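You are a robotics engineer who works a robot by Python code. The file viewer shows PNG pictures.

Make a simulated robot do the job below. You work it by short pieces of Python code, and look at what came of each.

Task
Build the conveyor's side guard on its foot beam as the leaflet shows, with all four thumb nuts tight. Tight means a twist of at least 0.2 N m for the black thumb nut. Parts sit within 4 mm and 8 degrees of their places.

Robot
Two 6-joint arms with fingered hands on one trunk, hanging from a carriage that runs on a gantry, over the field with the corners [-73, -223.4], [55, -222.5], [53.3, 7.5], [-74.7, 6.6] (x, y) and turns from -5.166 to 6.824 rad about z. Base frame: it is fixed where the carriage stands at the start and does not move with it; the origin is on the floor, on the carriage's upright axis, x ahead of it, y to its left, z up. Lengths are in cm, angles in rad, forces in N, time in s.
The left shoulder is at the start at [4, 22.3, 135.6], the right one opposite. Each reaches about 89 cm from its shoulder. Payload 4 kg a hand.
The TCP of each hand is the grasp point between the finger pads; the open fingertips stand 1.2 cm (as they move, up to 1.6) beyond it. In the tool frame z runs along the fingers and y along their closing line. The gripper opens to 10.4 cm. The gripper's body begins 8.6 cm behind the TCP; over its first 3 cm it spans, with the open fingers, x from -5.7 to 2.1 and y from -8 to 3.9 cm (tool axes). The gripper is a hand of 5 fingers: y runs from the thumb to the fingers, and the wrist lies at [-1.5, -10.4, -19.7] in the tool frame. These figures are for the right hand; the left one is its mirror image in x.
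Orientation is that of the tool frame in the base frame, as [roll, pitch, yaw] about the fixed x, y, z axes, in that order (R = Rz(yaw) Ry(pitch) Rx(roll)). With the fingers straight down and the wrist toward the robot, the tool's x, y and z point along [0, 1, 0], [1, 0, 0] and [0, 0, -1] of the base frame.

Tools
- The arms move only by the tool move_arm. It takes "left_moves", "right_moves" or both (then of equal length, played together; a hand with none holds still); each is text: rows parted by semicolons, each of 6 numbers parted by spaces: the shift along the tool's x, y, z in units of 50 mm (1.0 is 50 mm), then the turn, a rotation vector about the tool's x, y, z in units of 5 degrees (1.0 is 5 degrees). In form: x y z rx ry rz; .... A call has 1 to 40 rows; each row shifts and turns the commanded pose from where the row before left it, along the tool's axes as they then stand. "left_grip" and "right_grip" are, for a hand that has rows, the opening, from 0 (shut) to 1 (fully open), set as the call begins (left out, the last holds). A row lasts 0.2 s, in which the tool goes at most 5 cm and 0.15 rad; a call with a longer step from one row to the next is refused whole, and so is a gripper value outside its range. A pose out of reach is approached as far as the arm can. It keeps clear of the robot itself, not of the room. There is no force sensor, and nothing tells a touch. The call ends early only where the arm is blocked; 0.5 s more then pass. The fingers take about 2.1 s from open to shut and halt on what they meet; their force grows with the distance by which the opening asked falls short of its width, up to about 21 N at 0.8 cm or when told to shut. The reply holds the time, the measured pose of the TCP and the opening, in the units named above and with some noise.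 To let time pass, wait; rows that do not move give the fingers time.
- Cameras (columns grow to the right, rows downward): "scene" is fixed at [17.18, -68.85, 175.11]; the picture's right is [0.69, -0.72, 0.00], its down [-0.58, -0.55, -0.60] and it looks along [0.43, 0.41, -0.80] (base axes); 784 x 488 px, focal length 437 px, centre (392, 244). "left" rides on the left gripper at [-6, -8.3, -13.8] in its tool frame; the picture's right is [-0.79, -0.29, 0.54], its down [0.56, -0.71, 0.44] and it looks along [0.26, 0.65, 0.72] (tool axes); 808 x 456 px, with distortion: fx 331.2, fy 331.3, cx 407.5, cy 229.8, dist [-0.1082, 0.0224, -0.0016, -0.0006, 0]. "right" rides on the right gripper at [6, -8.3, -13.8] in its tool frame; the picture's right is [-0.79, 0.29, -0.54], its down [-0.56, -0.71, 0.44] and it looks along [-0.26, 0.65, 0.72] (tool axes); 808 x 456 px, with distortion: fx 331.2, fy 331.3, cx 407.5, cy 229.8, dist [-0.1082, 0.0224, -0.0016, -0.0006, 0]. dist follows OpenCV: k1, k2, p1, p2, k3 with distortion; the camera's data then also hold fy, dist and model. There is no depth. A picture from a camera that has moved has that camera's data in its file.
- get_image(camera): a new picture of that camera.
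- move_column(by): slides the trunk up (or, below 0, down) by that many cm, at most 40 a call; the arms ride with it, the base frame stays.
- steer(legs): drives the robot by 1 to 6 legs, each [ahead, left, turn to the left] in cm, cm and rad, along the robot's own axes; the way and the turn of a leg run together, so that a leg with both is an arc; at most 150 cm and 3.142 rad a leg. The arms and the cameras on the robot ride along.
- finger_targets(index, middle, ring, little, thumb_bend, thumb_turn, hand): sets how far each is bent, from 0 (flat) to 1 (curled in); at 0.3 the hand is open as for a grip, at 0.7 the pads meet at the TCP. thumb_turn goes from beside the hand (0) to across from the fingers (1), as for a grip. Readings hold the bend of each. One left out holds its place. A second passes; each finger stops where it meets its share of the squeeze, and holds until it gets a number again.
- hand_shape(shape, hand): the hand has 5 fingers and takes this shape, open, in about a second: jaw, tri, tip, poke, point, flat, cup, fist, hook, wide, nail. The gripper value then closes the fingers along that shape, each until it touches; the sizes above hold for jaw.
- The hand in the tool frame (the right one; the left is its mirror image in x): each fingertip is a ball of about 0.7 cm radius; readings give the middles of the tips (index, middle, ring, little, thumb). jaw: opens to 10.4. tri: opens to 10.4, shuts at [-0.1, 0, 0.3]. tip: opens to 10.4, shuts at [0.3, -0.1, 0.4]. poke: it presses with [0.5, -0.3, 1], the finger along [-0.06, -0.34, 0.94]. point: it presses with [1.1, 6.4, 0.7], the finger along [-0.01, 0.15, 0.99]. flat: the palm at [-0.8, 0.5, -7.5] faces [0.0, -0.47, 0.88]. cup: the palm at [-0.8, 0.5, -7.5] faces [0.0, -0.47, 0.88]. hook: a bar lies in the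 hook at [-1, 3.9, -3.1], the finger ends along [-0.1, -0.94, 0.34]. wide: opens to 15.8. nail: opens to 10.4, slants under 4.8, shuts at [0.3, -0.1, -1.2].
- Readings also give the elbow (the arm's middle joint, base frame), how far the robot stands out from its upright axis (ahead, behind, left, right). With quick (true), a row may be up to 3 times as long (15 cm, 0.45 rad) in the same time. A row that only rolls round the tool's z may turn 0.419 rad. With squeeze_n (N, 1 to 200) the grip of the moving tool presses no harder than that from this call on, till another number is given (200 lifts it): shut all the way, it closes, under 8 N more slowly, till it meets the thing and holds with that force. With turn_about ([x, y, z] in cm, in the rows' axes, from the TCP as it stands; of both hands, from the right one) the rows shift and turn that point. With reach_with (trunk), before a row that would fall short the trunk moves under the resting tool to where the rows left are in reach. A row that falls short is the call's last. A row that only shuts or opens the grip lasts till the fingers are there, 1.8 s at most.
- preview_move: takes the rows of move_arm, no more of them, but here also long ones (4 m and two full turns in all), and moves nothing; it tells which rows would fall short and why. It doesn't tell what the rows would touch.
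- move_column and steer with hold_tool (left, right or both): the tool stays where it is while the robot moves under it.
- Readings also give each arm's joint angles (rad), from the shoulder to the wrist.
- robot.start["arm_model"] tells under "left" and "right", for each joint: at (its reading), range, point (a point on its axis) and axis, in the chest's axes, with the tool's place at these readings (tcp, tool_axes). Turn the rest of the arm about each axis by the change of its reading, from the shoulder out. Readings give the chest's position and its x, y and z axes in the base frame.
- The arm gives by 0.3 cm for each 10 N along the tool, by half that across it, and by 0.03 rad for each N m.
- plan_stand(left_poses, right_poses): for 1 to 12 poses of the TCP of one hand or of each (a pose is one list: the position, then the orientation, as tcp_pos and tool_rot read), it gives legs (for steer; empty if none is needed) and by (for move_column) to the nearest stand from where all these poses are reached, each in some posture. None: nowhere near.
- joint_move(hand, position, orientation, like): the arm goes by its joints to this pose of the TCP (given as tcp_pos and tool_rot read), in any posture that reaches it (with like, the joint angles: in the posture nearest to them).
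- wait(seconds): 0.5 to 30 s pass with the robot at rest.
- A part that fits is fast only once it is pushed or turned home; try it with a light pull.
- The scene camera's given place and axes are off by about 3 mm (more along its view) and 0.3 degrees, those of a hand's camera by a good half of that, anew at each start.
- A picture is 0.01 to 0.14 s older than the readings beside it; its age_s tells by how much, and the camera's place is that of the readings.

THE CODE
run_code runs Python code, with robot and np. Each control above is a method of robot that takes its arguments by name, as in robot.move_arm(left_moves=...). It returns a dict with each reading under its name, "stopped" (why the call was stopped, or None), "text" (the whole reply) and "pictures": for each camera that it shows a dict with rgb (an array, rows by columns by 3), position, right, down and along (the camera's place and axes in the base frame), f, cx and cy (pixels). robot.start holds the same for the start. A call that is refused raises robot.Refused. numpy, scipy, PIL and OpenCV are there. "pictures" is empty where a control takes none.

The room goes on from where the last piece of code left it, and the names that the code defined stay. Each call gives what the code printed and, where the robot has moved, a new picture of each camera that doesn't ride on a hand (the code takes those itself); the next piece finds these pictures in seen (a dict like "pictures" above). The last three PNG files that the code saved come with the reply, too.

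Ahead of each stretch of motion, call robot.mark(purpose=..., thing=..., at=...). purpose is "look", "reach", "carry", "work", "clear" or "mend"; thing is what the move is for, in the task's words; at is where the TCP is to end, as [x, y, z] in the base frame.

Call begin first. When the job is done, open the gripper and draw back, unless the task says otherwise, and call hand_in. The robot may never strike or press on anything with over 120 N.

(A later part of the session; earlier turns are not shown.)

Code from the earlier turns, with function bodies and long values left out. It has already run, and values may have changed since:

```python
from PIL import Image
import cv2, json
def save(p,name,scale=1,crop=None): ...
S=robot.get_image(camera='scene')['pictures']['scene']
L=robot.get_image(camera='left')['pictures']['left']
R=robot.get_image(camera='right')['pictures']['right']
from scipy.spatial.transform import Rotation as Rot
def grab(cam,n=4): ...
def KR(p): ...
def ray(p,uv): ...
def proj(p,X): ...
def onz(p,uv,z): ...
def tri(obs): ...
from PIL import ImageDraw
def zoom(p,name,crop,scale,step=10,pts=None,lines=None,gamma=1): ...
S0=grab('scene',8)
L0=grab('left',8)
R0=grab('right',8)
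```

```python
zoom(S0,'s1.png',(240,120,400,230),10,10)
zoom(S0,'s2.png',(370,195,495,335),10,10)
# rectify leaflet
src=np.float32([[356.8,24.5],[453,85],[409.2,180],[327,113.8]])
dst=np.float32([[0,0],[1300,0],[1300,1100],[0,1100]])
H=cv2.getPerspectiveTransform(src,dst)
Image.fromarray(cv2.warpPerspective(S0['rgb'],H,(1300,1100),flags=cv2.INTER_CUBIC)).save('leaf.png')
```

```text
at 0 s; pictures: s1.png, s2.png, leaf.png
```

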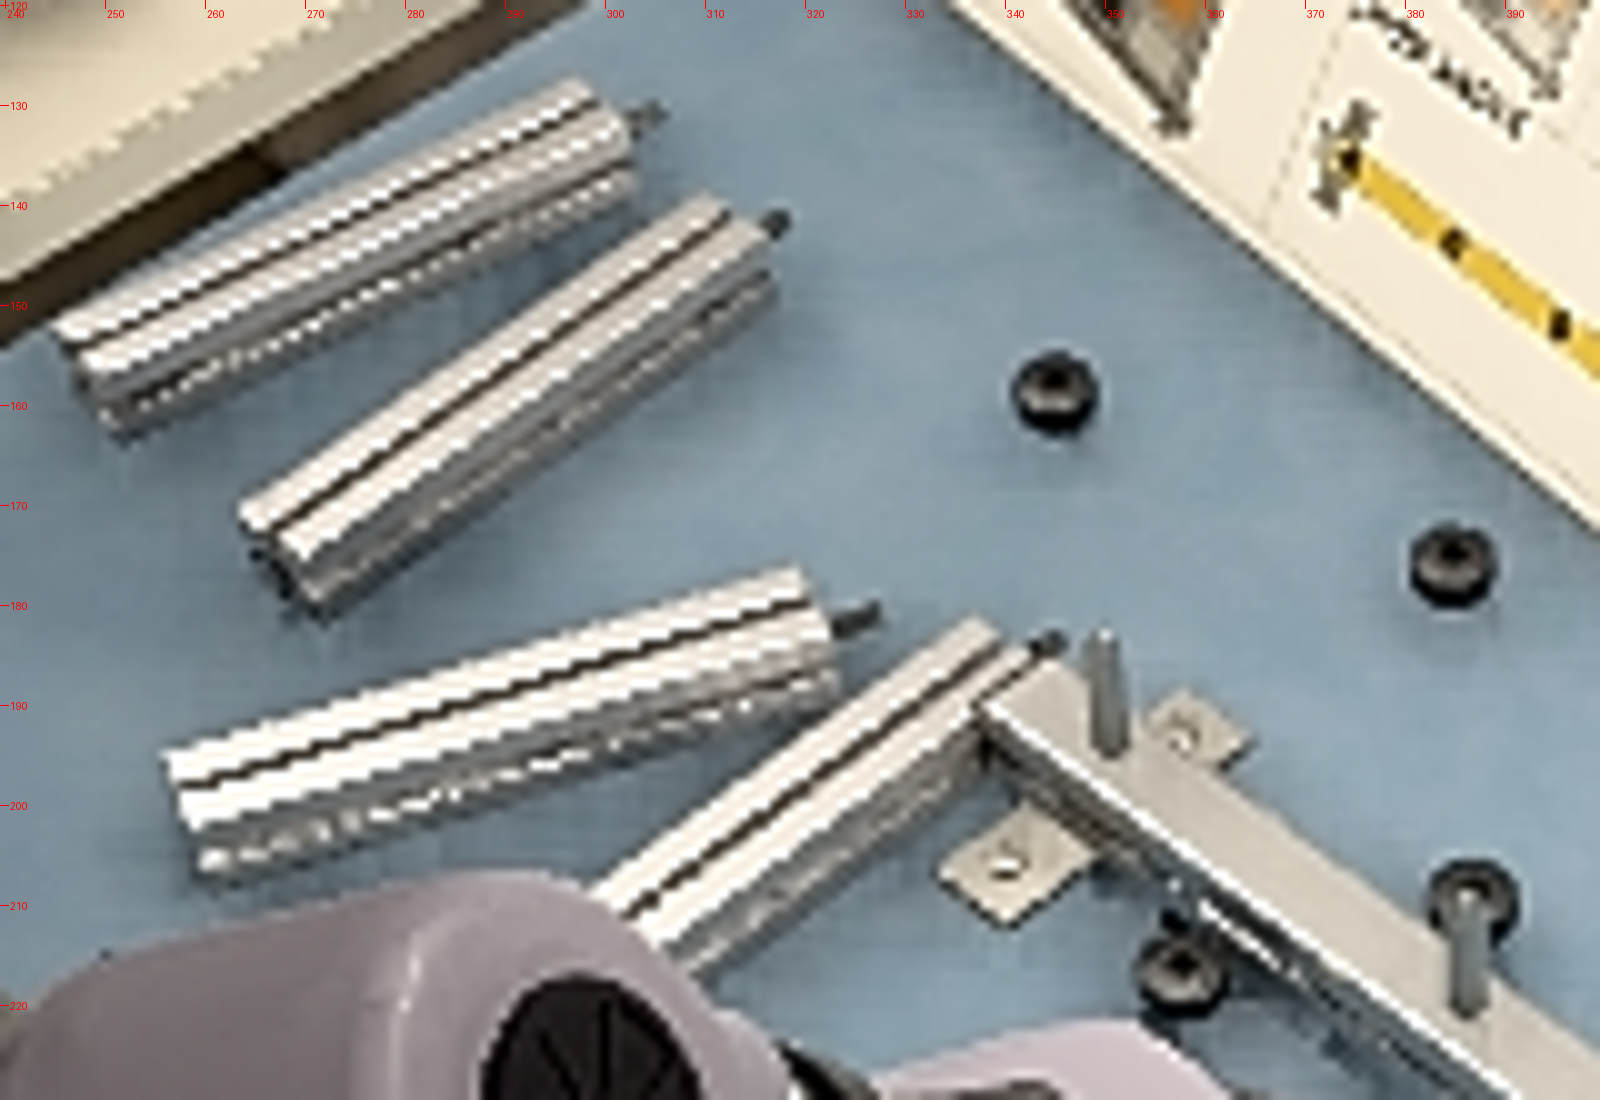

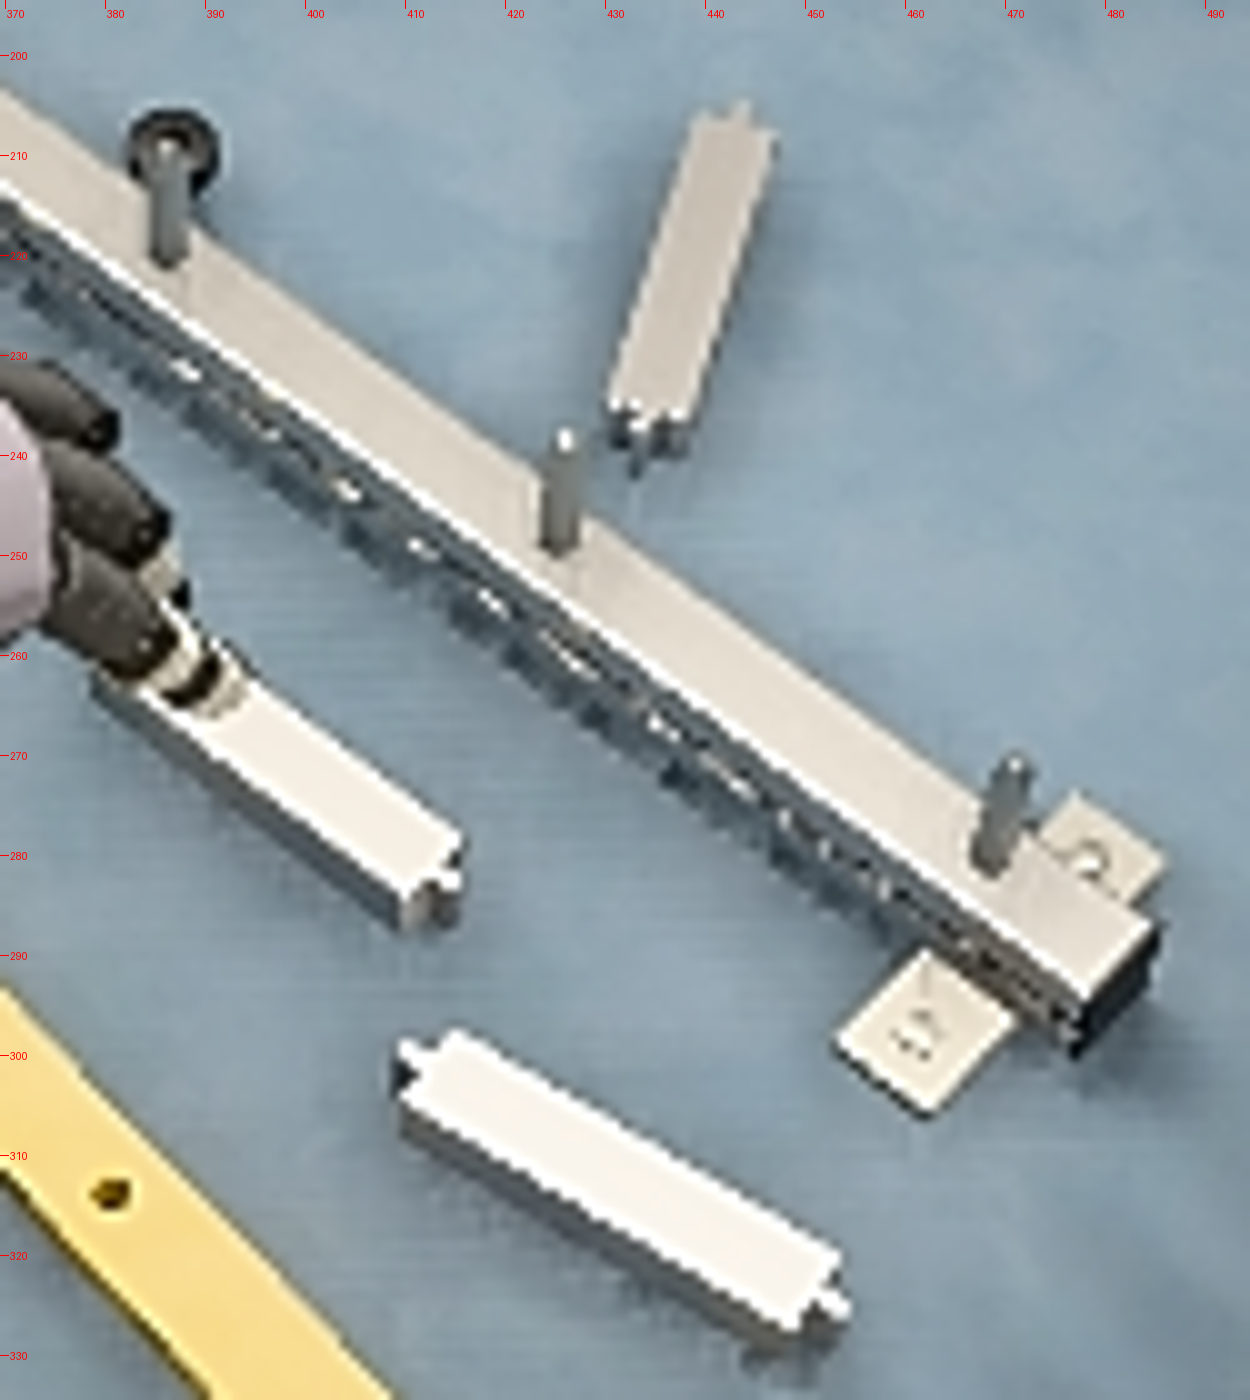

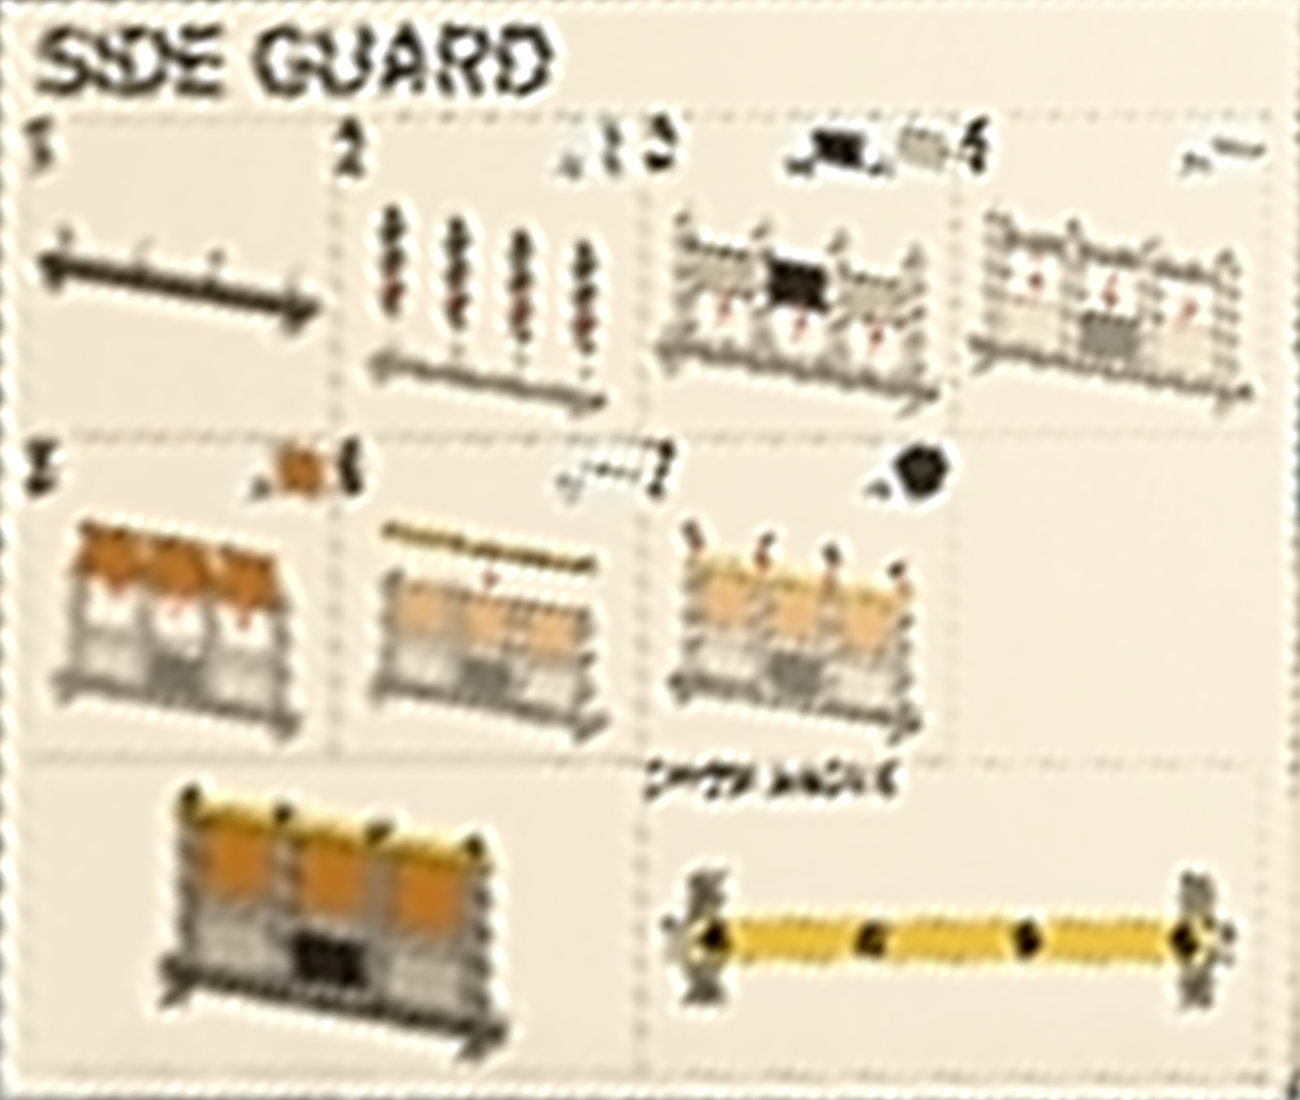

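```python
def Z(x0,y0,s): return lambda x,y:(x0+x/s-.5,y0+y/s-.5)
s1=Z(240,120,10);s2=Z(370,195,10);r1=Z(0,0,6);r2=Z(230,90,5);l1=Z(500,30,5);s3=Z(230,110,4);s4=Z(455,275,8)
obs={
'nutA':[(S0,s1(1055,380)),(R0,r1(977,88)),(L0,l1(670,460))],
'nutB':[(S0,s1(1452,553)),(R0,r1(1450,345)),(L0,l1(1005,121))],
'nutC':[(S0,s1(1180,963)),(R0,r1(1248,722))],
'nutD':[(S0,s1(1473,890)),(R0,r1(1542,676))],
'p1tip':[(S0,s1(1105,635)),(R0,r1(1152,337))],
'p1base':[(S0,s1(1111,745)),(R0,r1(1142,475)),(L0,l1(1500,265))],
'p2tip':[(S0,s1(1468,893)),(R0,r1(1632,680))],
'p2base':[(S0,s1(1467,1005)),(R0,r1(1592,795))],
'p3tip':[(S0,s2(566,436)),(R0,r2(587,387))],
'p3base':[(S0,s2(558,543)),(R0,r2(534,462))],
'p4base':[(S0,s2(990,862)),(R0,r2(864,688))],
'boltFL':[(S0,s1(1008,858)),(R0,r1(1007,592))],
'boltBL':[(S0,s1(1184,735)),(L0,l1(1290,318))],
'boltFR':[(S0,s2(915,1030)),(R0,r2(813,805))],
'footFLc':[(S0,s1(1005,925)),(R0,r1(1015,665))],
'footBLc':[(S0,s1(1185,688)),(L0,l1(1183,343))],
'leafR':[(S0,s3(718,280)),(R0,r1(1675,438))],
'leafL':[(S0,s3(392,22)),(L0,Z(380,0,5)(510,840))],
'cap2':[(S0,s3(461,667)),(R0,(207.5,235.7))],
'cap3':[(S0,s2(112,1193)),(R0,r2(311,1039))],
'cap4':[(S0,s3(765,987)),(R0,r2(701,1312))],
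'postA_tip':[(S0,s1(660,112)),(L0,l1(130,840))],
'postB_tip':[(S0,s1(787,215)),(L0,l1(335,718))],
'postC_tip':[(S0,s1(878,612)),(L0,l1(1073,583)),(R0,r1(803,293))],
'postD_tip':[(S0,s1(1062,638)),(L0,l1(1132,420))],
'postA_tl':[(S0,s1(578,75)),(L0,l1(100,887))],
'postA_bl':[(S0,s1(50,320)),(L0,l1(405,1478))],
'postB_tl':[(S0,s1(708,192)),(L0,l1(330,762))],
'postB_bl':[(S0,s1(238,510)),(L0,l1(860,1265))],
'postC_tl':[(S0,s1(797,565)),(L0,l1(1053,628)),(R0,r1(685,212))],
'postC_bl':[(S0,s1(163,755)),(L0,l1(1467,1382))],
'postD_tl':[(S0,s1(975,615)),(L0,l1(1165,455)),(R0,r1(935,308))],
}
for k,o in obs.items(): print(k,*tri(o))
```

```text
nutA [82.014 13.117 81.644] [0.46, 0.45, 0.32]
nutB [85.132 -1.157 81.702] [0.41, 0.4, 0.34]
nutC [66.596 -8.402 83.998] [0.15, 0.15]
nutD [ 74.661 -11.716  82.976] [0.17, 0.17]
p1tip [70.567 -1.829 89.017] [0.24, 0.24]
p1base [71.552 -1.001 83.597] [0.51, 0.41, 0.37]
p2tip [ 70.664 -15.51   89.038] [0.22, 0.22]
p2base [ 70.342 -15.698  84.996] [0.17, 0.17]
p3tip [ 70.767 -29.173  88.891] [0.1, 0.1]
p3base [ 70.819 -29.224  84.46 ] [0.05, 0.05]
p4base [ 71.135 -43.019  84.236] [0.09, 0.09]
boltFL [66.221 -1.813 83.323] [0.27, 0.27]
boltBL [74.854  0.142 81.028] [0.32, 0.32]
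boltFR [ 67.667 -43.897  81.484] [0.1, 0.1]
footFLc [64.516 -3.53  83.333] [0.21, 0.21]
footBLc [76.307  1.745 80.676] [0.23, 0.23]
leafR [88.5   -7.621 81.363] [0.31, 0.31]
leafL [93.23  34.905 80.721] [0.33, 0.33]
cap2 [ 51.461 -19.8    83.384] [0.15, 0.15]
cap3 [ 50.771 -33.064  82.076] [0.2, 0.2]
cap4 [ 49.692 -46.815  81.522] [0.25, 0.25]
postA_tip [81.55  32.317 82.018] [0.22, 0.22]
postB_tip [81.102 25.385 81.965] [0.2, 0.2]
postC_tip [71.69   9.475 81.505] [0.6, 0.36, 0.49]
postD_tip [74.59   5.105 81.737] [0.28, 0.28]
postA_tl [79.74  33.981 83.569] [0.15, 0.15]
postA_bl [60.972 36.374 83.595] [0.27, 0.27]
postB_tl [79.089 26.676 83.296] [0.13, 0.13]
postB_bl [60.101 25.59  83.276] [0.26, 0.26]
postC_tl [70.408 11.54  82.917] [0.52, 0.28, 0.44]
postC_bl [52.695 18.911 83.243] [0.34, 0.34]
postD_tl [72.677  6.255 82.892] [0.45, 0.24, 0.39]
at 0 s; pictures: none, as the robot has not moved
```

```python
AM=robot.start['arm_model']
from scipy.optimize import least_squares
def rv(v): return Rot.from_rotvec(v).as_matrix()
def rod(a,t):
    K=np.array([[0,-a[2],a[1]],[a[2],0,-a[0]],[-a[1],a[0],0]]); return np.eye(3)+np.sin(t)*K+(1-np.cos(t))*K@K
JI=[0,1,3,4,5,6]
ARM={h:dict(at=np.array(AM[h]['at'])[JI],rng=np.array(AM[h]['range'])[JI],pt=np.array(AM[h]['point'])[JI],ax=np.array([np.array(AM[h]['axis'][i])/np.linalg.norm(AM[h]['axis'][i]) for i in JI]),tcp=np.array(AM[h]['tcp']),R=np.array(AM[h]['tool_axes']).T) for h in AM}
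def fk(h,q,full=False):
    A=ARM[h];R=np.eye(3);t=np.zeros(3);P=[];X=[]
    for i in range(6):
        P.append(R@A['pt'][i]+t);X.append(R@A['ax'][i])
        r=rod(A['ax'][i],q[i]-A['at'][i]); t=t+R@(A['pt'][i]-r@A['pt'][i]); R=R@r
    p=R@A['tcp']+t;Rt=R@A['R']
    return (p,Rt,np.array(P),np.array(X)) if full else (p,Rt)
def ik1(h,p,R,q,it=60):
    q=np.array(q,float);rng=ARM[h]['rng']
    for k in range(it):
        pp,RR,P,X=fk(h,q,True)
        e=np.r_[(p-pp)/30,Rot.from_matrix(R@RR.T).as_rotvec()]
        if np.abs(e).max()<2e-4: return q,True
        J=np.vstack([np.cross(X,pp-P).T/30,X.T])
        dq=J.T@np.linalg.solve(J@J.T+1e-3*np.eye(6)*min(1,np.linalg.norm(e)*5),e)
        dq*=min(1,.4/np.abs(dq).max()); q=np.clip(q+dq,rng[:,0],rng[:,1])
    return q,False
def Rz(a): return rv([0,0,a])
def tochest(st,p,R):
    x,y,hd,z=st; return Rz(-hd)@(np.array(p)-[x,y,z]),Rz(-hd)@R
def ikall(h,st,p,R,n=20):
    pc,Rc=tochest(st,p,R);rs=np.random.RandomState(0);sol=[];rng=ARM[h]['rng']
    for k in range(n):
        q,ok=ik1(h,pc,Rc,ARM[h]['at'] if k==0 else rs.uniform(rng[:,0],rng[:,1]),40)
        if ok and not any(np.abs(q-s).max()<.05 for s in sol): sol.append(q)
    return sol
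def margin(h,q): r=ARM[h]['rng']; return np.minimum(q-r[:,0],r[:,1]-q).min()
def smin(h,q):
    pp,RR,P,X=fk(h,q,True); return np.linalg.svd(np.vstack([np.cross(X,pp-P).T/30,X.T]))[1][-1]
def frame(z,y):
    z=np.array(z,float);z/=np.linalg.norm(z);y=np.array(y,float);y-=z*(y@z);y/=np.linalg.norm(y);return np.array([np.cross(y,z),y,z]).T
for h in ARM:
    p,R,P,X=fk(h,ARM[h]['at'],True); print(h,R,'\n',(P-p)@R,'\n',X@R)
# positions on assumed heights
for k,pp,uv,z in [('cap1',R0,r1(735,1020),81),('cap4',R0,r2(701,1312),81),('cap4s',S0,s3(765,987),81),('rail1a',R0,r2(178,520),82),('rail1b',R0,r2(513,735),82),('rail2a',R0,r2(513,878),82),('rail2b',R0,r2(843,1022),82),('rail3a',R0,r2(545,133),82),('rail3b',R0,r2(543,368),82),('nutC',R0,r1(1248,722),81.7),('nutD',R0,r1(1542,676),81.7),('rackFL',S0,s4(135,840),80.2),('rackFR',S0,s4(438,1095),80.2),('g1L',S0,s4(185,658),87.5),('g1R',S0,s4(587,983),87.5),('g2L',S0,s4(275,552),87.5),('bL',S0,s4(362,455),87.5),('a1L',S0,s4(470,308),90),('a3L',S0,s4(632,120),90),('a3R',S0,s4(1025,393),90),('edge',S0,s3(440,830),80),('edge2',S0,s3(920,1240),80),('wall',S0,s3(1200,260),80)]:
    print(k,onz(pp,uv,z))
```

```text
left [[ 0.  1.  0.]
 [ 1.  0. -0.]
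 [-0.  0. -1.]] 
 [[-27.232 -55.25  -23.567]
 [-20.172 -55.25  -23.568]
 [ -3.97  -35.33   -0.46 ]
 [ -3.261 -26.19   -5.25 ]
 [  1.498 -10.44  -19.72 ]
 [  1.498  -7.13  -15.33 ]] 
 [[-1.     0.     0.   ]
 [-0.     0.819 -0.575]
 [-0.882  0.27   0.385]
 [ 0.071 -0.733  0.676]
 [-0.997 -0.057  0.043]
 [-0.    -0.602 -0.799]]
right [[-0.     1.    -0.002]
 [ 1.     0.    -0.001]
 [-0.001 -0.002 -1.   ]] 
 [[ 19.703 -37.642 -22.787]
 [ 12.633 -37.644 -22.781]
 [-16.583 -34.385  -4.645]
 [-11.339 -26.15   -8.026]
 [ -1.503 -10.442 -19.727]
 [ -1.5    -7.133 -15.334]] 
 [[-1.    -0.     0.001]
 [ 0.    -1.     0.013]
 [-0.528 -0.011 -0.849]
 [ 0.685  0.585 -0.434]
 [-0.728  0.547 -0.412]
 [ 0.     0.602  0.799]]
cap1 [53.914 -5.429 81.   ]
cap4 [ 50.148 -47.047  81.   ]
cap4s [ 49.61 -46.72  81.  ]
rail1a [ 62.716 -21.543  82.   ]
rail1b [ 62.968 -33.561  82.   ]
rail2a [ 58.626 -35.783  82.   ]
rail2b [ 60.633 -47.639  82.   ]
rail3a [ 87.666 -22.144  82.   ]
rail3b [ 76.931 -27.6    82.   ]
nutC [68.231 -7.439 81.7  ]
nutD [ 75.682 -11.364  81.7  ]
rackFL [ 53.586 -58.129  80.2  ]
rackFR [ 53.687 -68.069  80.2  ]
g1L [ 55.548 -56.931  87.5  ]
g1R [ 55.679 -69.241  87.5  ]
g2L [ 59.594 -56.864  87.5  ]
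bL [ 63.524 -56.893  87.5  ]
a1L [ 67.808 -56.81   90.   ]
a3L [ 75.921 -56.717  90.   ]
a3R [ 75.961 -68.973  90.   ]
edge [ 43.805 -25.735  80.   ]
edge2 [ 45.195 -61.517  80.   ]
wall [117.104 -31.717  80.   ]
at 0 s; pictures: none, as the robot has not moved
```

```python
for uv in [r1(240,662),r1(380,750),r1(935,308)]: print(onz(R0,uv,83.1))
posts={'A':([70.2,33.7],-7.3),'B':([69.7,24.6],3.3),'C':([61,13.8],-22.6),'D':([63.3,4.7],0)}
pins=np.array([[71.2,-1.3],[71.1,-15],[71.0,-28.7],[71,-42.4]])
def pickR(h,hd,mode,tilt=0):
    a=np.array([np.cos(np.radians(hd)),np.sin(np.radians(hd)),0]); t=np.radians(tilt)
    z=np.array([0,0,-1.])*np.cos(t)-a*np.sin(t)
    idx=(a if mode=='up' else -a); x=idx if h=='right' else -idx
    x=x-z*(x@z);x/=np.linalg.norm(x)
    return np.array([x,np.cross(z,x),z]).T
def placeR(h,mode,tilt=0,yaw=0):
    return Rz(np.radians(yaw))@rv([0,-np.pi/2,0])@pickR(h,0,mode,tilt)
def rep(h,st,p,R):
    s=ikall(h,st,p,R,12)
    return [(np.round(q,2).tolist(),round(margin(h,q),2),round(smin(h,q),2)) for q in s]
for st in [(15,-20,0,130)]:
  for h,mode in [('left','dn'),('left','up')]:
    print(st,h,mode)
    for k,(c,hd) in posts.items(): print(' ',k,rep(h,st,[*c,81.7],pickR(h,hd,mode)))
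    for c in pins: print('  pin',rep(h,st,[*c,94],placeR(h,mode)))
```

```text
[53.601  5.196 83.1  ]
[53.646  2.251 83.1  ]
[72.417  5.612 83.1  ]
(15, -20, 0, 130) left dn
  A []
  B []
  C []
  D [([0.35, 0.2, 1.51, 0.86, -1.8, -1.41], np.float64(0.2), np.float64(0.41))]
  pin [([-0.08, 0.18, 1.92, 1.38, -0.63, -2.69], np.float64(0.31), np.float64(0.21)), ([-0.05, 0.15, 1.5, -1.27, 0.66, -0.19], np.float64(0.55), np.float64(0.27))]
  pin [([-0.08, -0.31, 1.9, 1.01, -0.78, -2.81], np.float64(0.09), np.float64(0.29)), ([-0.05, -0.2, 1.49, -1.6, 0.64, -0.21], np.float64(0.2), np.float64(0.24))]
  pin []
  pin []
(15, -20, 0, 130) left up
  A [([0.52, 0.3, 0.95, -0.37, -1.33, 1.37], np.float64(0.68), np.float64(0.31))]
  B [([0.51, 0.13, 1.02, -0.53, -1.54, 1.58], np.float64(0.47), np.float64(0.35)), ([0.5, 0.36, 1.22, 2.81, 1.66, -1.72], np.float64(0.05), np.float64(0.37))]
  C [([0.09, -0.08, 1.64, -0.67, -1.46, 1.16], np.float64(0.32), np.float64(0.47))]
  D [([0.27, -0.3, 1.33, -0.93, -1.65, 1.6], np.float64(0.1), np.float64(0.45))]
  pin [([-0.03, -0.28, 1.35, -2.13, -0.74, -2.78], np.float64(0.12), np.float64(0.32))]
  pin []
  pin []
  pin []
at 0 s; pictures: none, as the robot has not moved
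```

```python
import time
def brod(a,t):
    K=np.array([[0,-a[2],a[1]],[a[2],0,-a[0]],[-a[1],a[0],0]]); return np.eye(3)+np.sin(t)[:,None,None]*K+(1-np.cos(t))[:,None,None]*(K@K)
def bfk(h,Q):
    A=ARM[h];N=len(Q);R=np.tile(np.eye(3),(N,1,1));t=np.zeros((N,3));P=[];X=[]
    for i in range(6):
        P.append(R@A['pt'][i]+t);X.append(R@A['ax'][i])
        r=brod(A['ax'][i],Q[:,i]-A['at'][i]); t=t+np.einsum('nij,nj->ni',R,A['pt'][i]-r@A['pt'][i]); R=R@r
    return R@A['tcp']+t,R@A['R'],np.stack(P,1),np.stack(X,1)
def bik(h,p,R,Q,it=30):
    Q=Q.copy();rng=ARM[h]['rng'];ok=np.zeros(len(Q),bool);act=np.arange(len(Q))
    for k in range(it):
        pp,RR,P,X=bfk(h,Q[act])
        e=np.c_[(p[act]-pp)/30,Rot.from_matrix(R[act]@RR.transpose(0,2,1)).as_rotvec()]
        d=np.abs(e).max(1)<1e-3; ok[act[d]]=True
        act=act[~d]
        if not len(act): break
        e=e[~d];pp=pp[~d];P=P[~d];X=X[~d]
        J=np.concatenate([np.cross(X,pp[:,None]-P)/30,X],2).transpose(0,2,1)
        dq=(J.transpose(0,2,1)@np.linalg.solve(J@J.transpose(0,2,1)+5e-4*np.eye(6),e[...,None]))[...,0]
        dq*=np.minimum(1,.5/np.abs(dq).max(1))[:,None]; Q[act]=np.clip(Q[act]+dq,rng[:,0],rng[:,1])
    return Q,ok
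def bsmin(h,Q):
    pp,RR,P,X=bfk(h,Q); return np.linalg.svd(np.concatenate([np.cross(X,pp[:,None]-P)/30,X],2),compute_uv=False)[:,-1]
def bmargin(h,Q): r=ARM[h]['rng']; return np.minimum(Q-r[:,0],r[:,1]-Q).min(1)
def bchest(ST,p,R):
    Rm=brod(np.array([0,0,1.]),-ST[:,2]); return np.einsum('nij,nj->ni',Rm,np.array(p)-ST[:,[0,1,3]]),Rm@R
def interp(a,b,dp=5,dr=.2):
    r=Rot.from_matrix(b[1]@a[1].T).as_rotvec(); n=int(np.ceil(max(np.linalg.norm(np.array(b[0])-a[0])/dp,np.linalg.norm(r)/dr,1e-6)))
    return [(np.array(a[0])+(np.array(b[0])-a[0])*k/n,rv(r*k/n)@a[1]) for k in range(1,n+1)]
def pathscore(h,ST,way,Q0):
    # follows a path for many stands; returns min margin, min sing value
    N=len(ST);Q=np.tile(Q0,(N,1)) if np.ndim(Q0)==1 else Q0.copy()
    Q,ok=bik(h,*bchest(ST,*way[0]),Q,40); m=np.where(ok,bmargin(h,Q),-1);s=bsmin(h,Q);Qs=[Q.copy()]
    for a,b in zip(way[:-1],way[1:]):
        for w in interp(a,b,8,.3):
            i=np.where(m>0)[0]
            if not len(i): return m,s,Qs
            q,o=bik(h,*bchest(ST[i],*w),Q[i],12); o&=np.abs(q-Q[i]).max(1)<.9; Q[i]=q
            m[i]=np.where(o,np.minimum(m[i],bmargin(h,q)),-1); s[i]=np.minimum(s[i],bsmin(h,q))
        Qs.append(Q.copy())
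    return m,s,Qs
import itertools
ST=np.array(list(itertools.product([5,15,25,35],[-50,-40,-30,-20,-10,0,6],[-.6,-.3,0,.3,.6,.9],[120,130,140])),float)
def postway(h,mode,tilt,yaw,order):
    w=[]
    for k,i in order:
        c,hd=posts[k];Rp=pickR(h,hd,mode,tilt);Rq=placeR(h,mode,tilt,yaw)
        w+=[([*c,90],Rp),([*c,81.7],Rp),([*c,95],Rp),([*pins[i],101],Rq),([*pins[i],94],Rq)]
    return w
t0=time.time()
order=[('D',3),('C',2),('B',1),('A',0)]
for h,mode,yaws in [('left','dn',[0]),('left','up',[0,-90]),('right','dn',[0]),('right','up',[0,90])]:
  for yaw in yaws:
   for tilt in [0,20]:
    w=postway(h,mode,tilt,yaw,order)
    m,s,Qs=pathscore(h,ST,w,ARM[h]['at']); sc=np.minimum(m,s*2); i=np.argsort(-sc)[:3]
    print(h,mode,yaw,tilt,(m>0).sum(),[(ST[j].tolist(),round(float(m[j]),2),round(float(s[j]),2)) for j in i if m[j]>0])
print(time.time()-t0)
```

```text
left dn 0 0 0 []
left dn 0 20 0 []
left up 0 0 0 []
left up 0 20 0 []
left up -90 0 0 []
left up -90 20 0 []
right dn 0 0 0 []
right dn 0 20 0 []
right up 0 0 0 []
right up 0 20 0 []
right up 90 0 0 []
right up 90 20 0 []
8.0133695602417
at 0 s; pictures: none, as the robot has not moved
```

```python
ST=np.array(list(itertools.product([5,15,25,35,45],[-60,-50,-40,-30,-20,-10,0,6],[-.9,-.6,-.3,0,.3,.6,.9],[120,130,140])),float)
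def seeds(h):
    s=1 if h=='left' else -1
    return [np.array([.3,.4,1.5,a,b,c]) for a,b,c in [(0,-1.2,0),(0,-1.2,2),(0,-1.2,-2),(1.5,-1,-2),(-1.5,-1,2),(1.5,1,0),(-1.5,1,0),(0,1,2),(0,1,-2)]]
def best(h,w,ST=ST):
    M=np.full(len(ST),-1.);QQ=np.zeros((len(w),len(ST),6))
    for sd in seeds(h):
        m,s,Qs=pathscore(h,ST,w,sd); sc=np.where(m>0,np.minimum(m,s*2),-1); u=sc>M
        if u.any(): M[u]=sc[u]; QQ[:,u]=np.array(Qs)[:,u]
    return M,QQ
t0=time.time();RES={}
for h,mode,yaw in [('left','dn',0),('left','up',0),('left','up',-90),('right','dn',0),('right','up',90),('right','up',0)]:
  for tilt in [0]:
    for o in order:
      M,QQ=best(h,postway(h,mode,tilt,yaw,[o]));j=M.argmax();RES[h,mode,yaw,tilt,o]=M,QQ
      print(h,mode,yaw,tilt,o,(M>.1).sum(),ST[j],round(M[j],2),QQ[1,j].round(1),QQ[-1,j].round(1))
print(time.time()-t0)
```

```text
left dn 0 0 ('D', 3) 3 [  5.  -30.   -0.3 120. ] 0.19 [ 0.4  0.9  0.9 -1.7  1.6  1.4] [ 0.2 -0.2  1.5 -2.2  0.4  0.5]
left dn 0 0 ('C', 2) 0 [  5.  -20.   -0.3 130. ] 0.07 [ 0.5  0.7  0.6 -2.   1.7  0.8] [ 0.2 -0.2  1.2 -1.3  0.3 -0.5]
left dn 0 0 ('B', 1) 4 [ 45.  -30.    0.3 140. ] 0.18 [ 0.5  0.6  0.4 -2.1  1.6  0.6] [-0.6 -0.1  1.6 -1.3  1.1 -0.7]
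left dn 0 0 ('A', 0) 4 [ 35. -10.   0. 140.] 0.21 [ 0.2  0.7  0.8 -1.9  1.5  0.8] [-0.5 -0.2  1.6 -1.2  0.8 -0.8]
left up 0 0 ('D', 3) 0 [  5.  -60.   -0.9 120. ] -1.0 [0. 0. 0. 0. 0. 0.] [0. 0. 0. 0. 0. 0.]
left up 0 0 ('C', 2) 0 [  5.  -60.   -0.9 120. ] -1.0 [0. 0. 0. 0. 0. 0.] [0. 0. 0. 0. 0. 0.]
left up 0 0 ('B', 1) 0 [ 45.  -60.    0.6 120. ] 0.07 [ 1.1  0.3  0.3 -0.4 -0.9  0.9] [-0.4 -0.2  2.3  0.1 -0.3  1.3]
left up 0 0 ('A', 0) 1 [ 45.  -50.    0.6 120. ] 0.17 [ 0.9  0.3  0.6 -0.2 -1.   0.7] [-0.3 -0.   2.2 -0.1 -0.3  1.7]
left up -90 0 ('D', 3) 31 [ 35.  -60.    0.3 140. ] 0.41 [ 0.2  0.3  1.1 -0.3 -1.1  1.4] [-0.   0.1  1.5  1.8 -1.2 -0.1]
left up -90 0 ('C', 2) 59 [ 25.  -60.    0.3 130. ] 0.56 [ 0.5  0.5  1.  -0.  -1.   0.8] [ 0.4  0.3  1.2  1.9 -1.3  0. ]
left up -90 0 ('B', 1) 45 [ 35.  -40.    0.3 140. ] 0.52 [ 0.4  0.2  0.8 -0.4 -1.   1.4] [ 0.1  0.3  1.3  1.9 -1.3 -0.2]
left up -90 0 ('A', 0) 66 [ 35.  -30.    0.3 140. ] 0.54 [ 0.4  0.3  0.9 -0.4 -1.   1.3] [ 0.1  0.4  1.2  2.  -1.4 -0.2]
right dn 0 0 ('D', 3) 7 [ 25.   6.   0. 140.] 0.2 [ 0.1 -0.1  1.3 -2.6  1.4  1.5] [-0.1  0.6  0.8 -0.5  1.3 -0.7]
right dn 0 0 ('C', 2) 1 [  5.    6.    0.3 130. ] 0.1 [ 0.4 -0.2  1.4  0.2 -1.4 -0.8] [-0.2  0.7  1.3 -0.3  0.7 -0.6]
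right dn 0 0 ('B', 1) 1 [  5.    6.    0.3 120. ] 0.13 [ 1.1 -0.2  0.5  0.5 -1.3 -1.2] [-0.2  0.7  2.   1.  -0.2 -1.9]
right dn 0 0 ('A', 0) 4 [  5.    0.    0.9 130. ] 0.17 [ 0.7  0.2  0.9  0.5 -1.1 -0.7] [-0.7  0.9  1.7 -1.7 -0.7  1.1]
right up 90 0 ('D', 3) 0 [  5.  -60.   -0.9 120. ] -1.0 [0. 0. 0. 0. 0. 0.] [0. 0. 0. 0. 0. 0.]
right up 90 0 ('C', 2) 0 [  5.  -60.   -0.9 120. ] -1.0 [0. 0. 0. 0. 0. 0.] [0. 0. 0. 0. 0. 0.]
right up 90 0 ('B', 1) 0 [  5.  -60.   -0.9 120. ] -1.0 [0. 0. 0. 0. 0. 0.] [0. 0. 0. 0. 0. 0.]
right up 90 0 ('A', 0) 0 [  5.  -60.   -0.9 120. ] -1.0 [0. 0. 0. 0. 0. 0.] [0. 0. 0. 0. 0. 0.]
right up 0 0 ('D', 3) 0 [  5.  -60.   -0.9 120. ] -1.0 [0. 0. 0. 0. 0. 0.] [0. 0. 0. 0. 0. 0.]
right up 0 0 ('C', 2) 0 [  5.  -60.   -0.9 120. ] -1.0 [0. 0. 0. 0. 0. 0.] [0. 0. 0. 0. 0. 0.]
right up 0 0 ('B', 1) 0 [  5.  -60.   -0.9 120. ] -1.0 [0. 0. 0. 0. 0. 0.] [0. 0. 0. 0. 0. 0.]
right up 0 0 ('A', 0) 0 [  5.  -60.   -0.9 120. ] -1.0 [0. 0. 0. 0. 0. 0.] [0. 0. 0. 0. 0. 0.]
175.11914992332458
at 0 s; pictures: none, as the robot has not moved
```

```python
ST2=np.array(list(itertools.product([15,20,25,30,35,40],[-60,-55,-50,-45,-40,-35,-30,-20],[-.2,0,.2,.4,.6],[120,128,135.6])),float)
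sd=np.array([.4,.3,1,-.3,-1,1.3])
for tilt in [0,10]:
    Ms=[];QQ=[]
    for o in order:
        m,s,Qs=pathscore('left',ST2,postway('left','up',tilt,-90,[o]),sd); Ms.append(np.where(m>0,np.minimum(m,2*s),-1));QQ.append(Qs)
    Ms=np.array(Ms)
    for sub in [[0,1,2,3],[0,1],[2,3],[0,1,2]]:
        sc=Ms[sub].min(0); print(tilt,sub,[(ST2[j].tolist(),Ms[:,j].round(2).tolist()) for j in np.argsort(-sc)[:4]])
    j=Ms.min(0).argmax()
    for Qs in QQ:
        if len(Qs)==5:
            p,R,P,X=fk('left',Qs[-1][j],True); st=ST2[j]
            print(Qs[1][j].round(2),Qs[-1][j].round(2),((Rz(st[2])@P[2:].T).T+st[[0,1,3]]).round(0).tolist(),Rz(st[2])@X[4],Rz(st[2])@X[3])
p,R,P,X=fk('left',ARM['left']['at'],True)
d=P[4]-P[3]; print('offset along axis6',d@X[4],'along5',d@X[3])
save(S0,'s.png',2)
```

```text
0 [0, 1, 2, 3] [([15.0, -60.0, -0.2, 120.0], [-1.0, -1.0, -1.0, -1.0]), ([15.0, -60.0, -0.2, 128.0], [-1.0, -1.0, -1.0, -1.0]), ([15.0, -60.0, -0.2, 135.6], [-1.0, -1.0, -1.0, -1.0]), ([15.0, -60.0, 0.0, 120.0], [0.13, -1.0, -1.0, -1.0])]
0 [0, 1] [([25.0, -60.0, 0.2, 135.6], [0.43, 0.45, -1.0, -1.0]), ([30.0, -60.0, 0.4, 135.6], [0.4, 0.47, -1.0, -1.0]), ([20.0, -55.0, 0.2, 135.6], [0.4, 0.39, -1.0, -1.0]), ([35.0, -60.0, 0.4, 135.6], [0.36, 0.58, -1.0, -1.0])]
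0 [2, 3] [([40.0, -40.0, 0.4, 135.6], [-1.0, 0.12, 0.4, 0.47]), ([35.0, -35.0, 0.4, 135.6], [-1.0, 0.07, 0.38, 0.49]), ([25.0, -30.0, 0.2, 135.6], [-1.0, 0.1, 0.35, 0.44]), ([30.0, -35.0, 0.2, 135.6], [-1.0, 0.17, 0.34, 0.49])]
0 [0, 1, 2] [([30.0, -45.0, 0.2, 135.6], [0.13, 0.31, 0.38, -1.0]), ([20.0, -40.0, 0.0, 135.6], [0.13, 0.37, 0.25, -1.0]), ([40.0, -50.0, 0.4, 135.6], [0.1, 0.32, 0.36, -1.0]), ([20.0, -35.0, 0.0, 135.6], [0.06, 0.31, 0.38, -1.0])]
[-0.69  1.85  1.73  1.18 -1.21  2.27] [-0.69  1.85  1.73  1.18 -1.21  2.27] [[38.0, -8.0, 125.0], [46.0, -8.0, 119.0], [65.0, -11.0, 108.0], [65.0, -8.0, 103.0]] [-0.649 -0.655 -0.386] [-0.691  0.297  0.659]
[ 0.19  1.03  1.69  0.69 -1.82  1.26] [ 0.19  1.03  1.69  0.69 -1.82  1.26] [[35.0, -11.0, 103.0], [46.0, -12.0, 104.0], [66.0, -12.0, 112.0], [67.0, -10.0, 107.0]] [-0.198 -0.918 -0.344] [-0.922  0.294 -0.254]
[ 0.83  0.91  0.53  0.11 -1.27  0.86] [ 0.83  0.91  0.53  0.11 -1.27  0.86] [[46.0, -16.0, 108.0], [54.0, -9.0, 106.0], [69.0, 6.0, 109.0], [69.0, 9.0, 104.0]] [ 0.475 -0.765 -0.435] [-0.855 -0.519 -0.02 ]
[ 1.1   0.91  0.14  0.11 -1.06  0.32] [ 1.1   0.91  0.14  0.11 -1.06  0.32] [[49.0, -16.0, 113.0], [55.0, -9.0, 109.0], [67.0, 9.0, 107.0], [68.0, 11.0, 102.0]] [ 0.602 -0.757 -0.254] [-0.748 -0.646  0.152]
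10 [0, 1, 2, 3] [([15.0, -60.0, -0.2, 120.0], [-1.0, -1.0, -1.0, -1.0]), ([15.0, -60.0, -0.2, 128.0], [-1.0, -1.0, -1.0, -1.0]), ([15.0, -60.0, -0.2, 135.6], [-1.0, -1.0, -1.0, -1.0]), ([15.0, -60.0, 0.0, 120.0], [0.02, 0.01, -1.0, -1.0])]
10 [0, 1] [([30.0, -60.0, 0.4, 135.6], [0.32, 0.41, -1.0, -1.0]), ([25.0, -60.0, 0.2, 135.6], [0.31, 0.41, -1.0, -1.0]), ([20.0, -55.0, 0.2, 135.6], [0.31, 0.42, -1.0, -1.0]), ([35.0, -60.0, 0.4, 135.6], [0.3, 0.6, -1.0, -1.0])]
10 [2, 3] [([40.0, -40.0, 0.4, 135.6], [-1.0, 0.1, 0.3, 0.3]), ([35.0, -35.0, 0.4, 135.6], [-1.0, -1.0, 0.28, 0.3]), ([35.0, -40.0, 0.2, 135.6], [-1.0, 0.1, 0.27, 0.31]), ([35.0, -30.0, 0.4, 135.6], [-1.0, -1.0, 0.26, 0.39])]
10 [0, 1, 2] [([35.0, -45.0, 0.2, 135.6], [0.04, 0.18, 0.31, -1.0]), ([40.0, -30.0, 0.2, 120.0], [-1.0, -1.0, -1.0, -1.0]), ([40.0, -30.0, 0.2, 128.0], [-1.0, -1.0, -1.0, -1.0]), ([40.0, -30.0, 0.2, 135.6], [-1.0, -1.0, 0.09, -1.0])]
[ 0.12  0.93  1.33  0.27 -1.7   1.48] [ 0.28  1.05  1.86  0.74 -2.01  1.65] [[37.0, -11.0, 104.0], [46.0, -13.0, 107.0], [65.0, -16.0, 118.0], [66.0, -15.0, 112.0]] [-0.286 -0.891 -0.353] [-0.815  0.42  -0.399]
[ 0.18  1.05  1.48  0.52 -1.7   1.09] [ 0.18  1.05  1.48  0.52 -1.7   1.09] [[35.0, -11.0, 104.0], [45.0, -9.0, 104.0], [66.0, -6.0, 109.0], [67.0, -4.0, 105.0]] [-0.037 -0.869 -0.493] [-0.985  0.115 -0.13 ]
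[ 1.21  0.83  0.03 -0.26 -1.11  0.74] [ 1.21  0.83  0.03 -0.26 -1.11  0.74] [[51.0, -19.0, 115.0], [57.0, -12.0, 110.0], [71.0, 5.0, 109.0], [71.0, 8.0, 104.0]] [ 0.44  -0.746 -0.499] [-0.777 -0.595  0.206]
[ 1.21  0.86  0.03 -0.07 -1.01  0.24] [ 1.21  0.86  0.03 -0.07 -1.01  0.24] [[50.0, -18.0, 115.0], [57.0, -11.0, 110.0], [69.0, 6.0, 108.0], [70.0, 9.0, 103.0]] [ 0.539 -0.773 -0.334] [-0.763 -0.616  0.197]
offset along axis6 -6.258854961081396 along5 -20.997814822815414
at 0 s; pictures: s.png
```

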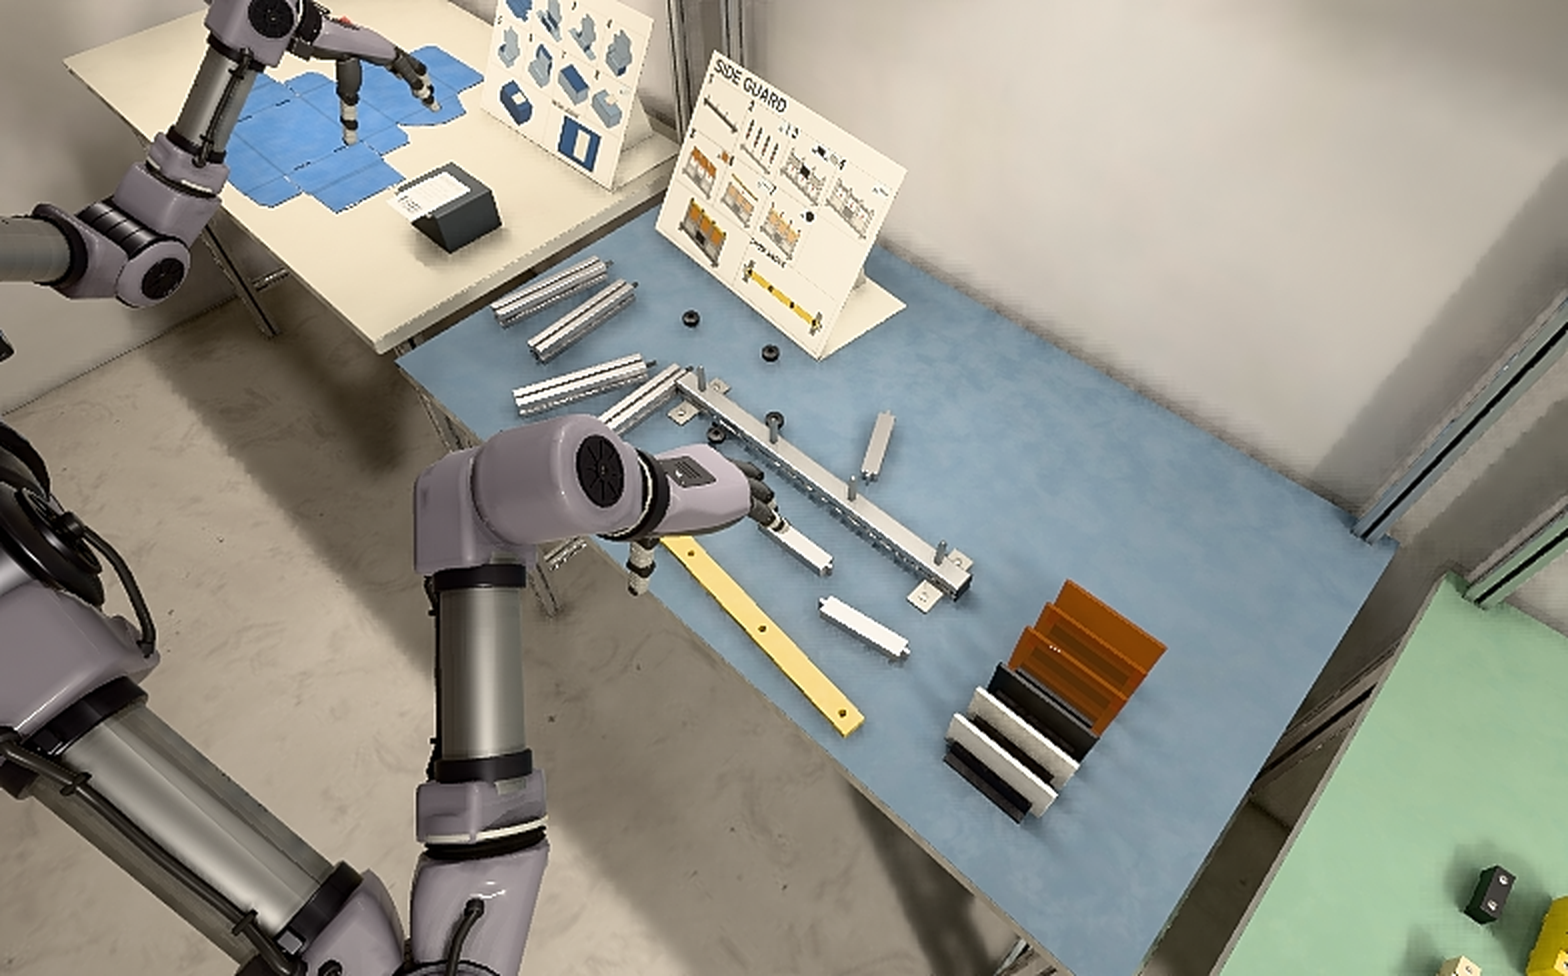

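```python
posts={'A':([70.2,33.7],-7.3),'B':([69.7,24.6],3.3),'C':([61,13.8],-22.6),'D':([63.1,4.2],1)}
def ends(k,i,tilt=4,g=11.5):
    c,hd=posts[k];a=np.array([np.cos(np.radians(hd)),np.sin(np.radians(hd))]);c=np.array(c)+a*(g-9.5)
    Rp=pickR('left',hd,'up',tilt);Rq=placeR('left','up',tilt,-90)
    return [([*c,81.9],Rp),([*c,92],Rp)],[([*pins[i],83.6+g+7],Rq),([*pins[i],83.6+g],Rq),([pins[i][0],pins[i][1]+4,83.6+g+3],Rq)]
ST2=np.array(list(itertools.product([10,15,20,25,30,35,40],[-50,-45,-42,-39,-36,-33,-30,-25,-20],[-.3,-.2,-.1,0,.1,.2,.3,.4],[130,135.6])),float)
Ms=[]
for o in order:
    a,b=ends(*o)
    m,s,Qa=pathscore('left',ST2,a,sd); m2,s2_,Qb=pathscore('left',ST2,b,np.array([.1,.3,1.3,1.9,-1.3,-.2]))
    Ms.append(np.where((m>0)&(m2>0),np.minimum.reduce([m,m2,1.5*s,1.5*s2_]),-1))
Ms=np.array(Ms)
for sub in [[0,1,2,3],[0,1],[2,3],[0,1,2],[1,2,3],[0]]:
    sc=Ms[sub].min(0); print(sub,[(ST2[j].tolist(),Ms[:,j].round(2).tolist()) for j in np.argsort(-sc)[:5]])
ps=[robot.get_image(camera='left') for i in range(4)]
print(ps[0].keys())
for p in ps: print(p['pictures']['left']['position'],p['pictures']['left']['along'],p.get('left_tcp_pos'))
```

```text
[0, 1, 2, 3] [([40.0, -45.0, 0.2, 135.6], [0.09, 0.28, 0.44, 0.19]), ([30.0, -39.0, 0.0, 135.6], [0.06, 0.31, 0.38, 0.14]), ([35.0, -42.0, 0.1, 135.6], [0.05, 0.29, 0.42, 0.21]), ([20.0, -33.0, -0.1, 135.6], [0.07, 0.32, 0.33, 0.05]), ([25.0, -36.0, -0.1, 135.6], [0.04, 0.33, 0.35, 0.07])]
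[0, 1] [([15.0, -50.0, 0.0, 135.6], [0.36, 0.37, -1.0, -1.0]), ([20.0, -50.0, 0.1, 135.6], [0.34, 0.42, -1.0, -1.0]), ([10.0, -50.0, -0.2, 135.6], [0.34, 0.34, -1.0, -1.0]), ([10.0, -50.0, 0.0, 130.0], [0.33, 0.37, -1.0, -1.0]), ([15.0, -50.0, 0.1, 135.6], [0.33, 0.34, -1.0, -1.0])]
[2, 3] [([40.0, -33.0, 0.4, 135.6], [-1.0, -1.0, 0.41, 0.48]), ([40.0, -36.0, 0.4, 135.6], [-1.0, 0.1, 0.44, 0.4]), ([35.0, -33.0, 0.3, 135.6], [-1.0, 0.05, 0.39, 0.41]), ([40.0, -30.0, 0.4, 135.6], [-1.0, -1.0, 0.39, 0.54]), ([40.0, -39.0, 0.3, 135.6], [-1.0, 0.34, 0.41, 0.38])]
[0, 1, 2] [([40.0, -50.0, 0.3, 135.6], [0.24, 0.43, 0.24, -1.0]), ([40.0, -50.0, 0.2, 135.6], [0.23, 0.22, 0.32, -1.0]), ([30.0, -45.0, 0.1, 135.6], [0.18, 0.41, 0.23, -1.0]), ([35.0, -50.0, 0.1, 135.6], [0.2, 0.17, 0.22, -1.0]), ([35.0, -45.0, 0.1, 135.6], [0.15, 0.25, 0.35, -1.0])]
[1, 2, 3] [([40.0, -39.0, 0.3, 135.6], [-1.0, 0.34, 0.41, 0.38]), ([30.0, -36.0, 0.1, 135.6], [-1.0, 0.39, 0.37, 0.3]), ([35.0, -36.0, 0.2, 135.6], [-1.0, 0.3, 0.36, 0.4]), ([35.0, -39.0, 0.2, 135.6], [-1.0, 0.4, 0.41, 0.3]), ([40.0, -39.0, 0.2, 135.6], [-1.0, 0.29, 0.36, 0.3])]
[0] [([15.0, -50.0, 0.0, 135.6], [0.36, 0.37, -1.0, -1.0]), ([20.0, -50.0, 0.1, 135.6], [0.34, 0.42, -1.0, -1.0]), ([10.0, -50.0, -0.2, 135.6], [0.34, 0.34, -1.0, -1.0]), ([10.0, -50.0, 0.0, 130.0], [0.33, 0.37, -1.0, -1.0]), ([15.0, -50.0, 0.1, 135.6], [0.33, 0.34, -1.0, -1.0])]
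dict_keys(['stopped', 'text', 'taken', 'pictures'])
[ 50.93  36.51 125.88] [ 0.647  0.257 -0.717] None
[ 50.93  36.51 125.88] [ 0.647  0.257 -0.717] None
[ 50.93  36.51 125.88] [ 0.647  0.257 -0.717] None
[ 50.93  36.51 125.88] [ 0.647  0.257 -0.717] None
at 0 s; pictures: none, as the robot has not moved
```

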